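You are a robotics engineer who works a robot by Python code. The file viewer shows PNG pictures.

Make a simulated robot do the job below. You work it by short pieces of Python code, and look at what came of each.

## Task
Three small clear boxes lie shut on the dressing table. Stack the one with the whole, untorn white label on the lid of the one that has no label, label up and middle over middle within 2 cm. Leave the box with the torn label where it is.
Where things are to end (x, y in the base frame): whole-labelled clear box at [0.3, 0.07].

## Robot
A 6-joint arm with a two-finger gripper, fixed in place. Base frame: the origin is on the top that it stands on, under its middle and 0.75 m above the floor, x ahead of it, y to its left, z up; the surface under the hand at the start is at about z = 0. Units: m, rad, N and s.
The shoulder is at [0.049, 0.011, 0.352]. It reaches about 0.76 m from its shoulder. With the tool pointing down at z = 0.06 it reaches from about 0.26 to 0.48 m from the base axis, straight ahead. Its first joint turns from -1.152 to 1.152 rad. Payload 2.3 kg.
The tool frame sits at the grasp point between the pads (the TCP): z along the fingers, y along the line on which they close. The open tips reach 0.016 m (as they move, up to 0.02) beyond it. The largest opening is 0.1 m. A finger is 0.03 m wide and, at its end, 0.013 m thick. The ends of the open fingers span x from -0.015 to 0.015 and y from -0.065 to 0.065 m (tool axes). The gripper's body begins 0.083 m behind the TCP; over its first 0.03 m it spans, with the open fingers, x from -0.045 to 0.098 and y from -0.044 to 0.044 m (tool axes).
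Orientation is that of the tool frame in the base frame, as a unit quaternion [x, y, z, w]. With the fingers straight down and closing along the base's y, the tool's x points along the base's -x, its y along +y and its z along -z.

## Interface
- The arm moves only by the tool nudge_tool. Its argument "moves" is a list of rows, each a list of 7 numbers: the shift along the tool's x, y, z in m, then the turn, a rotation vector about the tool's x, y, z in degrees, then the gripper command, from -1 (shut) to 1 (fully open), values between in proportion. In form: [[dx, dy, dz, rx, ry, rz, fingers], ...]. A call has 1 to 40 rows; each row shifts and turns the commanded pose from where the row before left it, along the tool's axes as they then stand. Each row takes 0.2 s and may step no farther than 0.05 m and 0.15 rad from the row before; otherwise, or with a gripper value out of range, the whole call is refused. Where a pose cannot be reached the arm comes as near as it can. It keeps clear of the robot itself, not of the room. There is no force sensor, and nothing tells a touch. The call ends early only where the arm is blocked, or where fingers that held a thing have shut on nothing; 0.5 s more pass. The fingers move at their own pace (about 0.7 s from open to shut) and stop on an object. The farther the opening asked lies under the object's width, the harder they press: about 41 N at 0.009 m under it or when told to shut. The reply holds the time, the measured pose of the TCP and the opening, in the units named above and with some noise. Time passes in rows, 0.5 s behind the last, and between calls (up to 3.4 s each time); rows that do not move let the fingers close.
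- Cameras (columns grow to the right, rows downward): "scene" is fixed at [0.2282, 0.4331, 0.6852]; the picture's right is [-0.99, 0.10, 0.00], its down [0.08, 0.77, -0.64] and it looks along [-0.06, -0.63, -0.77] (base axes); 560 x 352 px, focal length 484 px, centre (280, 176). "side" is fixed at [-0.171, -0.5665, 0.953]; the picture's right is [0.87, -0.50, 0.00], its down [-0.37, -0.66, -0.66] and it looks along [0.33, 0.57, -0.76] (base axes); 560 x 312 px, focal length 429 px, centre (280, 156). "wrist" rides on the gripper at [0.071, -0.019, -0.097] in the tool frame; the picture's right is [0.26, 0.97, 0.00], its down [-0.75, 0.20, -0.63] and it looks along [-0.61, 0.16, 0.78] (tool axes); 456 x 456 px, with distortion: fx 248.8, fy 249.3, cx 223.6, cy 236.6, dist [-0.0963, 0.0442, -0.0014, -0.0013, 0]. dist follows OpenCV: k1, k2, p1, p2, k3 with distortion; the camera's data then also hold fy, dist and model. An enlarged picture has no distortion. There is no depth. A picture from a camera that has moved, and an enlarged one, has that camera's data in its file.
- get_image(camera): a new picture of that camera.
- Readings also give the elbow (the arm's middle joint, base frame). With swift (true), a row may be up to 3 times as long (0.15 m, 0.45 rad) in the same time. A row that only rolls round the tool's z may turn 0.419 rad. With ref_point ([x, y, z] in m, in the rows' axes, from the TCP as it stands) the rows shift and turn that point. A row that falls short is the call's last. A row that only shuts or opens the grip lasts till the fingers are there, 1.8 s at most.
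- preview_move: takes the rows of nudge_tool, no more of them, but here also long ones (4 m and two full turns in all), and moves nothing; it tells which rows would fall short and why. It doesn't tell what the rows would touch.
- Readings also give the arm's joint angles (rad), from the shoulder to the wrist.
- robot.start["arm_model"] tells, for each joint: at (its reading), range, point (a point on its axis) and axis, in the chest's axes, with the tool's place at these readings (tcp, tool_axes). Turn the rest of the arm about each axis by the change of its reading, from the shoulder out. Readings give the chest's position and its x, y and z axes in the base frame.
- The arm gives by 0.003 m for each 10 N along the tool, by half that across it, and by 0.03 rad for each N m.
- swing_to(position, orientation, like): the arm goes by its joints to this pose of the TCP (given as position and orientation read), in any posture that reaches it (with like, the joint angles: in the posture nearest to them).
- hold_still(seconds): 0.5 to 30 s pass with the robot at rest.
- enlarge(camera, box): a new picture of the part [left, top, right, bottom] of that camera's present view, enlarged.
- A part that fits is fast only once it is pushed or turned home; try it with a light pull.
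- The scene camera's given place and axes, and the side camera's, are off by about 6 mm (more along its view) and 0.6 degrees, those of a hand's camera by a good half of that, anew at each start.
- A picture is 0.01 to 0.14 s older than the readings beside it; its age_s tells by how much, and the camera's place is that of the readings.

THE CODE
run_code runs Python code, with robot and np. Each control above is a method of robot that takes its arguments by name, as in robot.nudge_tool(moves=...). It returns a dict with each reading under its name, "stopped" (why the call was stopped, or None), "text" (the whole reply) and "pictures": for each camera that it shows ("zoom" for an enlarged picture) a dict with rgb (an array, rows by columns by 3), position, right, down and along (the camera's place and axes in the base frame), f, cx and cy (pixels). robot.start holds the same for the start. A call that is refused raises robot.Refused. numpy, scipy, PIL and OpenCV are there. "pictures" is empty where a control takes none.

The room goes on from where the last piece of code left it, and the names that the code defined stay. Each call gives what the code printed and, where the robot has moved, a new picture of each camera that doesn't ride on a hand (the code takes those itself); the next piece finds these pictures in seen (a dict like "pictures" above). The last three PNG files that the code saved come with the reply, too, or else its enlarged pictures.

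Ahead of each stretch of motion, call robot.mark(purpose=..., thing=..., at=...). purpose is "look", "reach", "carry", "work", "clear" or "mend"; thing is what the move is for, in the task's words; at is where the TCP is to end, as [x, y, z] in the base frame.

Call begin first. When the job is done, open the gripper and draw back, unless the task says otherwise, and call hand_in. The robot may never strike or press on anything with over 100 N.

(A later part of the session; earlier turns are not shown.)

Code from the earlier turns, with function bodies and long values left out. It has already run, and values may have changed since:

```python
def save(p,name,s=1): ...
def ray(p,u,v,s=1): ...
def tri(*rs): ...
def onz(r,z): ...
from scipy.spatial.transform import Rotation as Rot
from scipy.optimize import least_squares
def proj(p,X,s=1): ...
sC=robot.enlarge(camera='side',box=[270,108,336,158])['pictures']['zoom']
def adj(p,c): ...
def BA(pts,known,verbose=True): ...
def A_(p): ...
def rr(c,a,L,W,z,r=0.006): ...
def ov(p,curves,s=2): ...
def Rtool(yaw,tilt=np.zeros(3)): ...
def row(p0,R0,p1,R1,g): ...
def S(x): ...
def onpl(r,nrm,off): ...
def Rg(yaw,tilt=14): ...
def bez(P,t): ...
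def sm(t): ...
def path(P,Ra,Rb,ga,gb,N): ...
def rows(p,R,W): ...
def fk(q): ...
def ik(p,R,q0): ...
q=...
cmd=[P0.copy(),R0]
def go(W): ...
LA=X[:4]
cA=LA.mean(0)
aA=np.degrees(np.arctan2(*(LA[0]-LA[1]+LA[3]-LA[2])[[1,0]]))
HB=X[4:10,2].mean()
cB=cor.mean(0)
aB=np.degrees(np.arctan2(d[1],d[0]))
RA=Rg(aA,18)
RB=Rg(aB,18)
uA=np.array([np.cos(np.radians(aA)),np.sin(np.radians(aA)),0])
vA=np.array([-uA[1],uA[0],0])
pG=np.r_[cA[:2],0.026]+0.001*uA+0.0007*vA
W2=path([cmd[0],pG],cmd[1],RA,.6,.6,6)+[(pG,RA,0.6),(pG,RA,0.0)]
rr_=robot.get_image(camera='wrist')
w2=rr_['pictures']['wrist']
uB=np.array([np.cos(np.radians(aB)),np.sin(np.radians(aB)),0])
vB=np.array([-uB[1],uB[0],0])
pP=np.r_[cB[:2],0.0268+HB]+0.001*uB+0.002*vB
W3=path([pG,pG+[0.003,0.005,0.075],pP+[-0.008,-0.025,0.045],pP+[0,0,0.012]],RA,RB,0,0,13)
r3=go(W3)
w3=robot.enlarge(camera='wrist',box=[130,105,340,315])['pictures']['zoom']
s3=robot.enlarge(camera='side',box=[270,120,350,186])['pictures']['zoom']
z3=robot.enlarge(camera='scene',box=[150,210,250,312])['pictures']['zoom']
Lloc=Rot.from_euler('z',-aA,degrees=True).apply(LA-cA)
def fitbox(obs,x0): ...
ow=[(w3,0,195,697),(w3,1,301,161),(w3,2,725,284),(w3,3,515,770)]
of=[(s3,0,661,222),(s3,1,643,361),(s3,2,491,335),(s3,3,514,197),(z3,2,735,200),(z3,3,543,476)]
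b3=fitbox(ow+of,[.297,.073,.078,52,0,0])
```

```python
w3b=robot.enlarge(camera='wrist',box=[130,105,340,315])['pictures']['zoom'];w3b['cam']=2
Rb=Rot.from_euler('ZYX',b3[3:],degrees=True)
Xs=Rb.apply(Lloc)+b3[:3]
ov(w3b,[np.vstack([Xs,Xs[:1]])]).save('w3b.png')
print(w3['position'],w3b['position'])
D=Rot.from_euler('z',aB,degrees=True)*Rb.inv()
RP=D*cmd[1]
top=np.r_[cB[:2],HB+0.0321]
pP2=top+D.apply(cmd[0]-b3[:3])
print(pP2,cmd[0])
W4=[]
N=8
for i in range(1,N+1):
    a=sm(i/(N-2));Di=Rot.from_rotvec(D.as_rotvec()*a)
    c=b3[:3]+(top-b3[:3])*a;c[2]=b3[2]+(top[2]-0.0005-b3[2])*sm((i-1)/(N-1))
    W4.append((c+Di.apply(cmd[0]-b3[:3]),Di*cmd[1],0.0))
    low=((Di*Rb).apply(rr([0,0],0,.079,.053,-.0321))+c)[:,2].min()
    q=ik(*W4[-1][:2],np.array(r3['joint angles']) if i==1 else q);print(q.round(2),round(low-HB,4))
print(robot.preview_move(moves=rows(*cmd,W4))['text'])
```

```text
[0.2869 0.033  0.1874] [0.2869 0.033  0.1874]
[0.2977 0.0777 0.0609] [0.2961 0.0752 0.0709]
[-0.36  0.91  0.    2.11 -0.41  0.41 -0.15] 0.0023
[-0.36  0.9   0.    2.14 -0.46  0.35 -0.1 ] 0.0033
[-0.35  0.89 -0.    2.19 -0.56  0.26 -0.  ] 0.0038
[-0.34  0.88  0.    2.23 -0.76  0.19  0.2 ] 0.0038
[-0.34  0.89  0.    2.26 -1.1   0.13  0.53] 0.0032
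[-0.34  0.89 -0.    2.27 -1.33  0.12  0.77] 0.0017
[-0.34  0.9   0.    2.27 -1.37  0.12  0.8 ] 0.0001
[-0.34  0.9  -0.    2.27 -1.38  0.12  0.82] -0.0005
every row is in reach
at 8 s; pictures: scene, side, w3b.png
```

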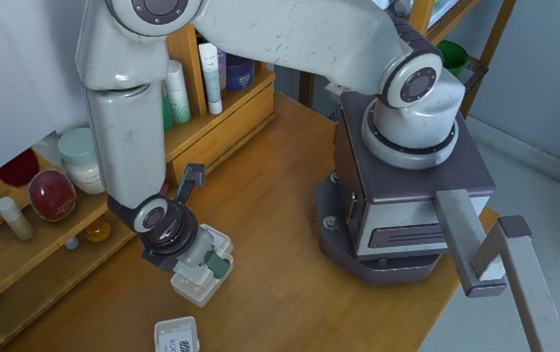

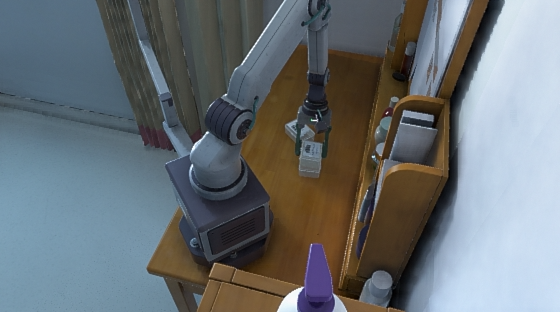

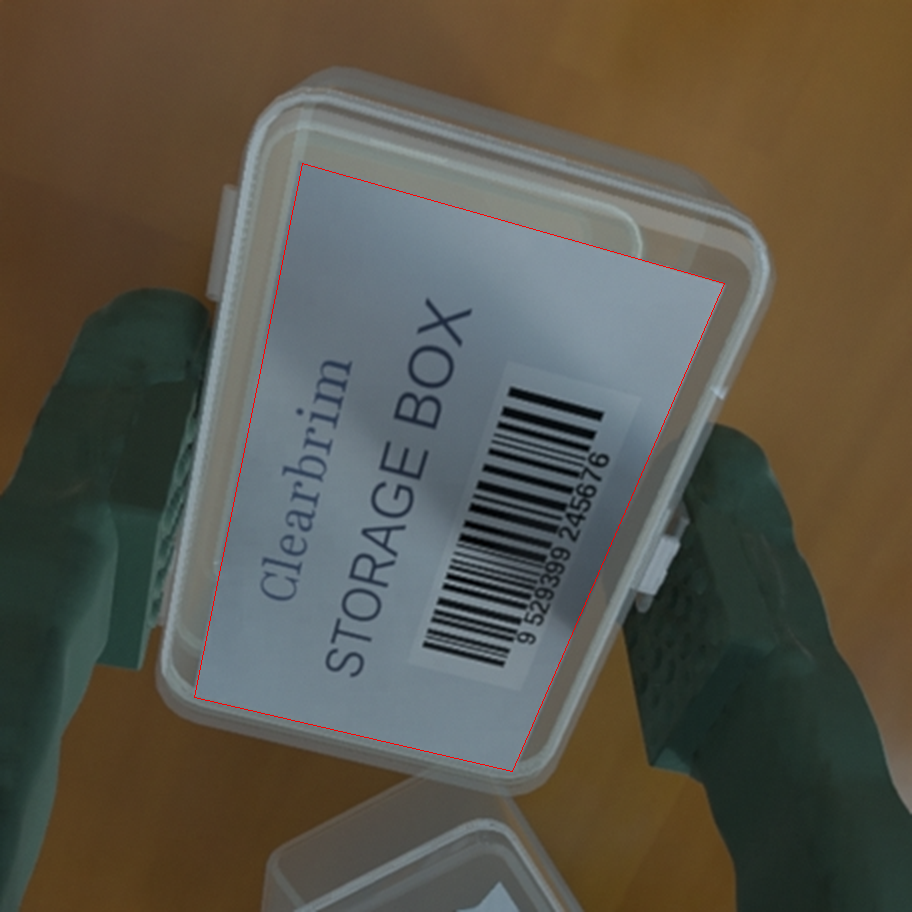

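```python
W4=[];N=10
for i in range(1,N+1):
    a=sm(i/(N-2));Di=Rot.from_rotvec(D.as_rotvec()*a)
    c=b3[:3]+(top-b3[:3])*a;c[2]=b3[2]+(top[2]-0.0005-b3[2])*sm((i-2)/(N-2))
    W4.append((c+Di.apply(cmd[0]-b3[:3]),Di*cmd[1],0.0))
robot.mark(purpose='carry',thing='whole-labelled clear box',at=W4[-1][0].tolist())
r4=go(W4)
w4=robot.enlarge(camera='wrist',box=[130,105,340,315])['pictures']['zoom'];w4['cam']=2
s4=robot.enlarge(camera='side',box=[270,120,350,186])['pictures']['zoom'];s4['cam']=1
z4=robot.enlarge(camera='scene',box=[150,210,250,312])['pictures']['zoom'];z4['cam']=0
Xt=Rot.from_euler('z',aB,degrees=True).apply(Lloc)+top
cv=[np.vstack([Xt,Xt[:1]]),rr(cB,aB,.085,.058,0)]
ov(w4,cv).save('w4.png');ov(s4,cv).save('s4.png');ov(z4,cv).save('z4.png')
```

```text
t: 10.3
position: [0.2978, 0.0775, 0.0643]
orientation: [-0.433, 0.899, -0.058, -0.03]
opening: 0.0567
joint angles: [-0.34, 0.89, 0.0, 2.278, -1.4, 0.124, 0.841]
elbow: [0.2797, 0.0985, 0.5173]
joints allow a turn about the tool's z of: [2.269, -3.84]
chest position: [0.0007, -0.0003, 0.3512]
chest axes: [[1.0, 0.0, 0.0001], [0.0, 1.0, 0.0], [-0.0001, 0.0, 1.0]] 
stopped None err [ 0.0001 -0.0002  0.0039] [-0.3013 -0.4607 -0.263 ]
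at 10 s; pictures: scene, side, w4.png, s4.png, z4.png
```

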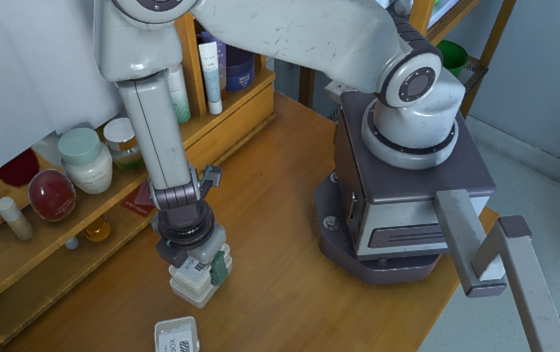

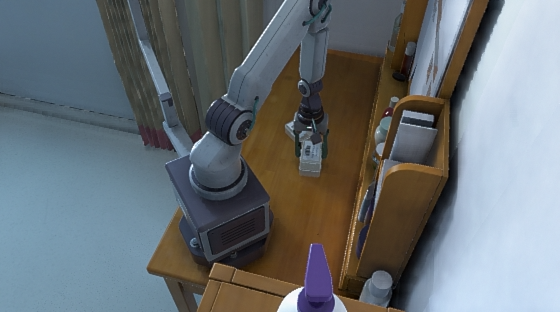

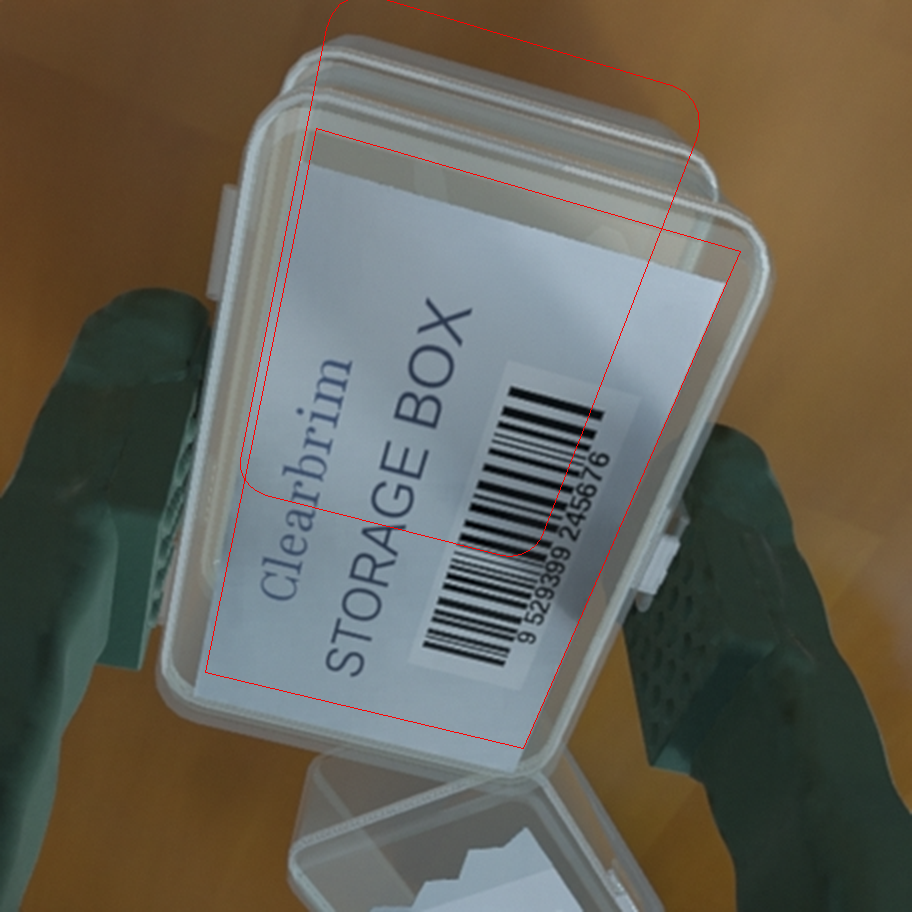

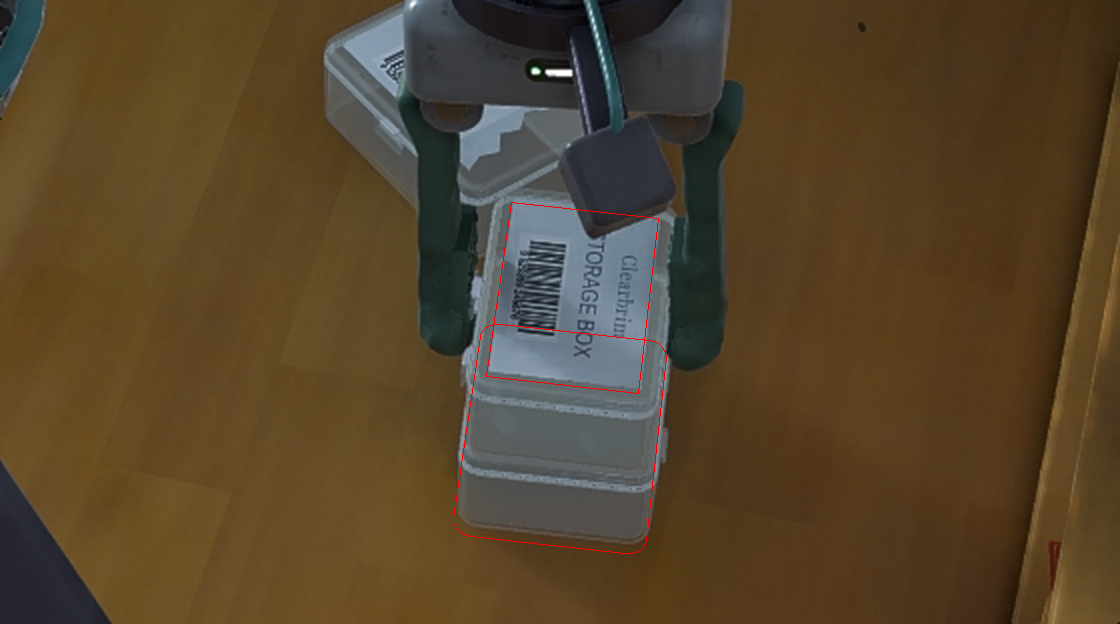

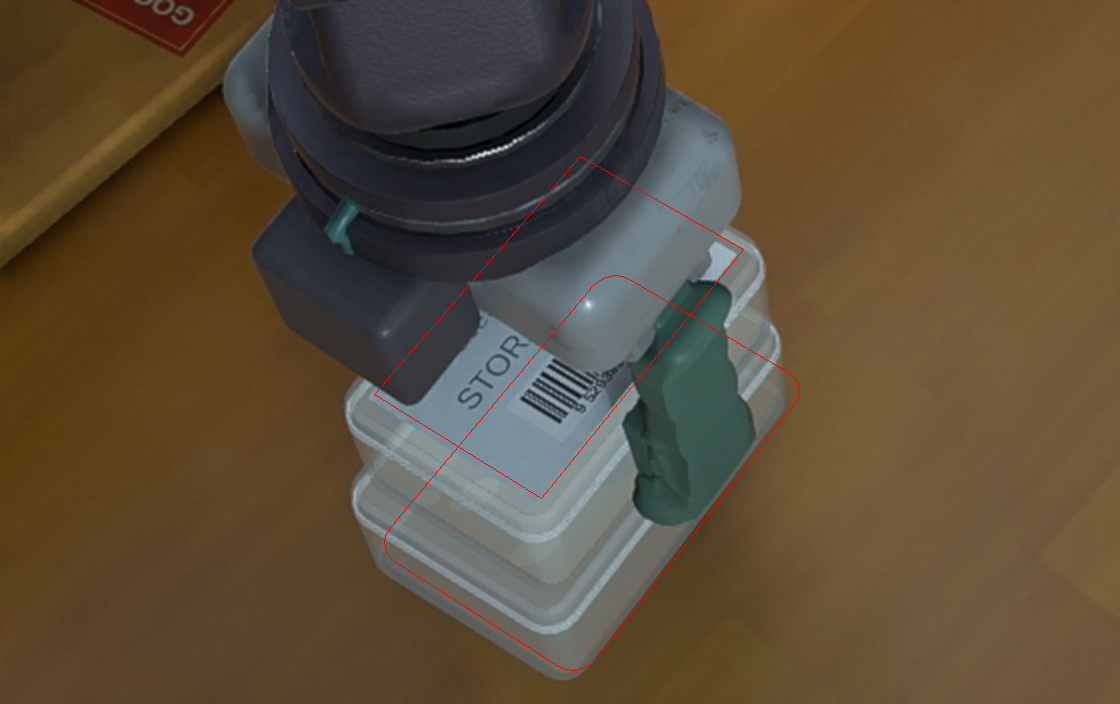

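```python
b4=fitbox([(w4,i,u,w) for _,i,u,w in ow],[.297,.073,.064,52,0,0])
assert b4[2]<0.068 and abs(b4[4])<2 and abs(b4[5])<2
p,R=cmd[0].copy(),cmd[1]
pE=p+[0.008,0.018,0.125]
W5=[(p,R,0.6)]+path([p,p+[0,0.005,0.06],pE],R,R,0.6,1.0,8)
print(robot.preview_move(moves=rows(p,R,W5))['text'])
robot.mark(purpose='clear',thing='whole-labelled clear box',at=pE.tolist())
r5=go(W5)
w5=robot.enlarge(camera='wrist',box=[170,40,320,190])['pictures']['zoom'];w5['cam']=2
s5=robot.enlarge(camera='side',box=[270,116,350,186])['pictures']['zoom'];s5['cam']=1
z5=robot.enlarge(camera='scene',box=[150,210,250,312])['pictures']['zoom'];z5['cam']=0
save(w5,'w5.png',2);save(s5,'s5.png',2);save(z5,'z5.png',2)
```

```text
[ 0.2993  0.0752  0.0658 52.0207  0.1982 -0.3331] [ 0.4 -0.4 -0.   1.2  0.7 -1.3 -1.3  0.6]
every row is in reach
t: 13.0
position: [0.306, 0.094, 0.1864]
orientation: [-0.435, 0.898, -0.057, -0.031]
opening: 0.0998
joint angles: [-0.382, 0.457, 0.0, 2.246, -0.243, 0.504, -0.304]
elbow: [0.1866, 0.0774, 0.6095]
joints allow a turn about the tool's z of: [3.316, -2.618]
chest position: [0.0007, -0.0003, 0.3512]
chest axes: [[1.0, 0.0, 0.0], [0.0, 1.0, 0.0], [0.0, 0.0, 1.0]] 
stopped None err [ 0.0003 -0.0017  0.001 ] [-0.2471 -0.2919 -0.0171]
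at 13 s; pictures: scene, side, w5.png, s5.png, z5.png
```

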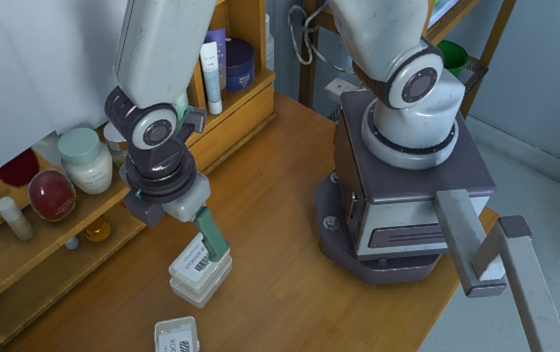

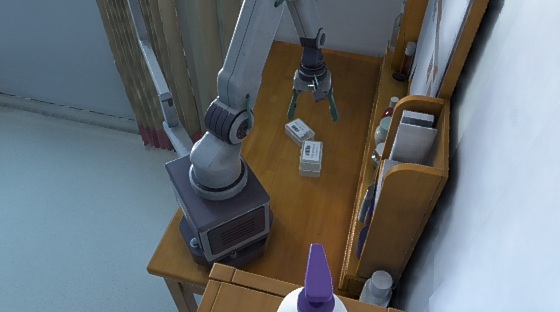

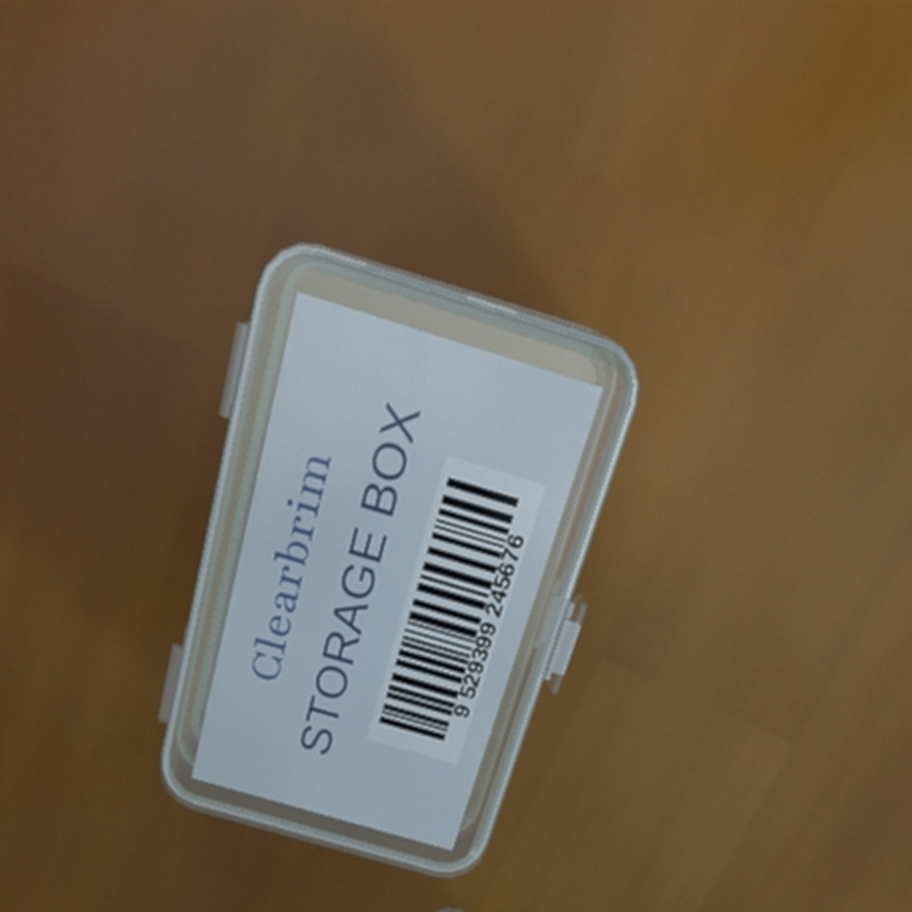

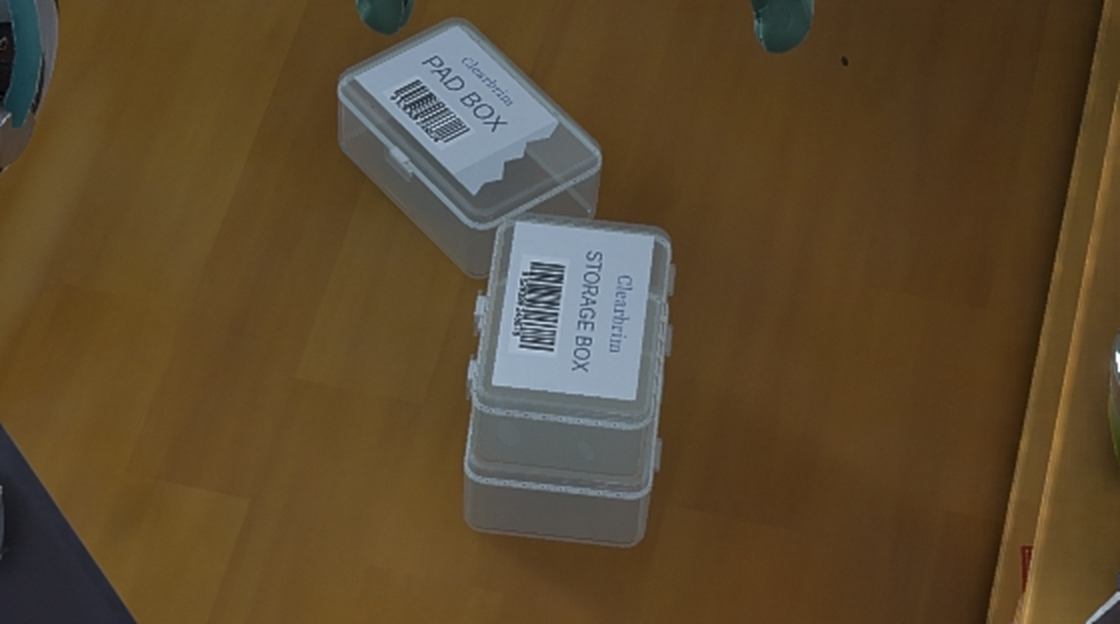

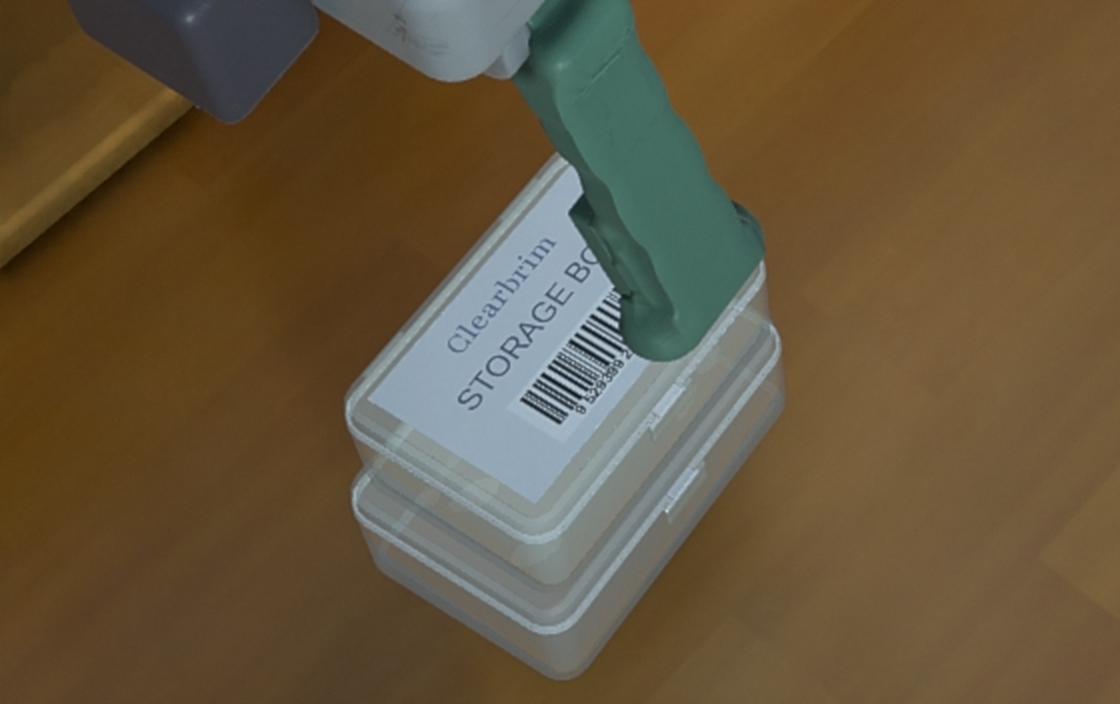

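```python
b5=fitbox([(w5,0,191,778),(w5,1,299,293),(w5,2,602,388),(w5,3,451,850),(s5,0,654,236),(s5,1,636,400),(s5,2,492,384),(s5,3,515,221),(z5,0,369,401),(z5,3,536,504)],b4)
sh=onz(ray(A_(z5),563,680,2),0)-onz(ray(A_(z3),571,673,2),0)
print('lower shift',sh,'offset',b5[:2]-(cB+sh)[:2])
print('torn moved',onz(ray(A_(s5),474,196,2),.032)-onz(ray(A_(sC),529,375,2),.032))
```

```text
[ 0.2984  0.0745  0.065  52.049   0.4232  0.0374] [ 3.5 -0.9 -0.   1.4 -0.1  0.7  1.2 -1.4  0.3  0.3  0.1  0.1  0.6  0.1
  1.2  0.4 -2.  -1.5 -1.9 -0.9]
lower shift [ 0.0017  0.0014 -0.    ] offset [-0.0003 -0.0002]
torn moved [-0.0003  0.0005  0.    ]
at 13 s; pictures: none, as the robot has not moved
```

Request:
hand_in()

```text
Handed in.
```

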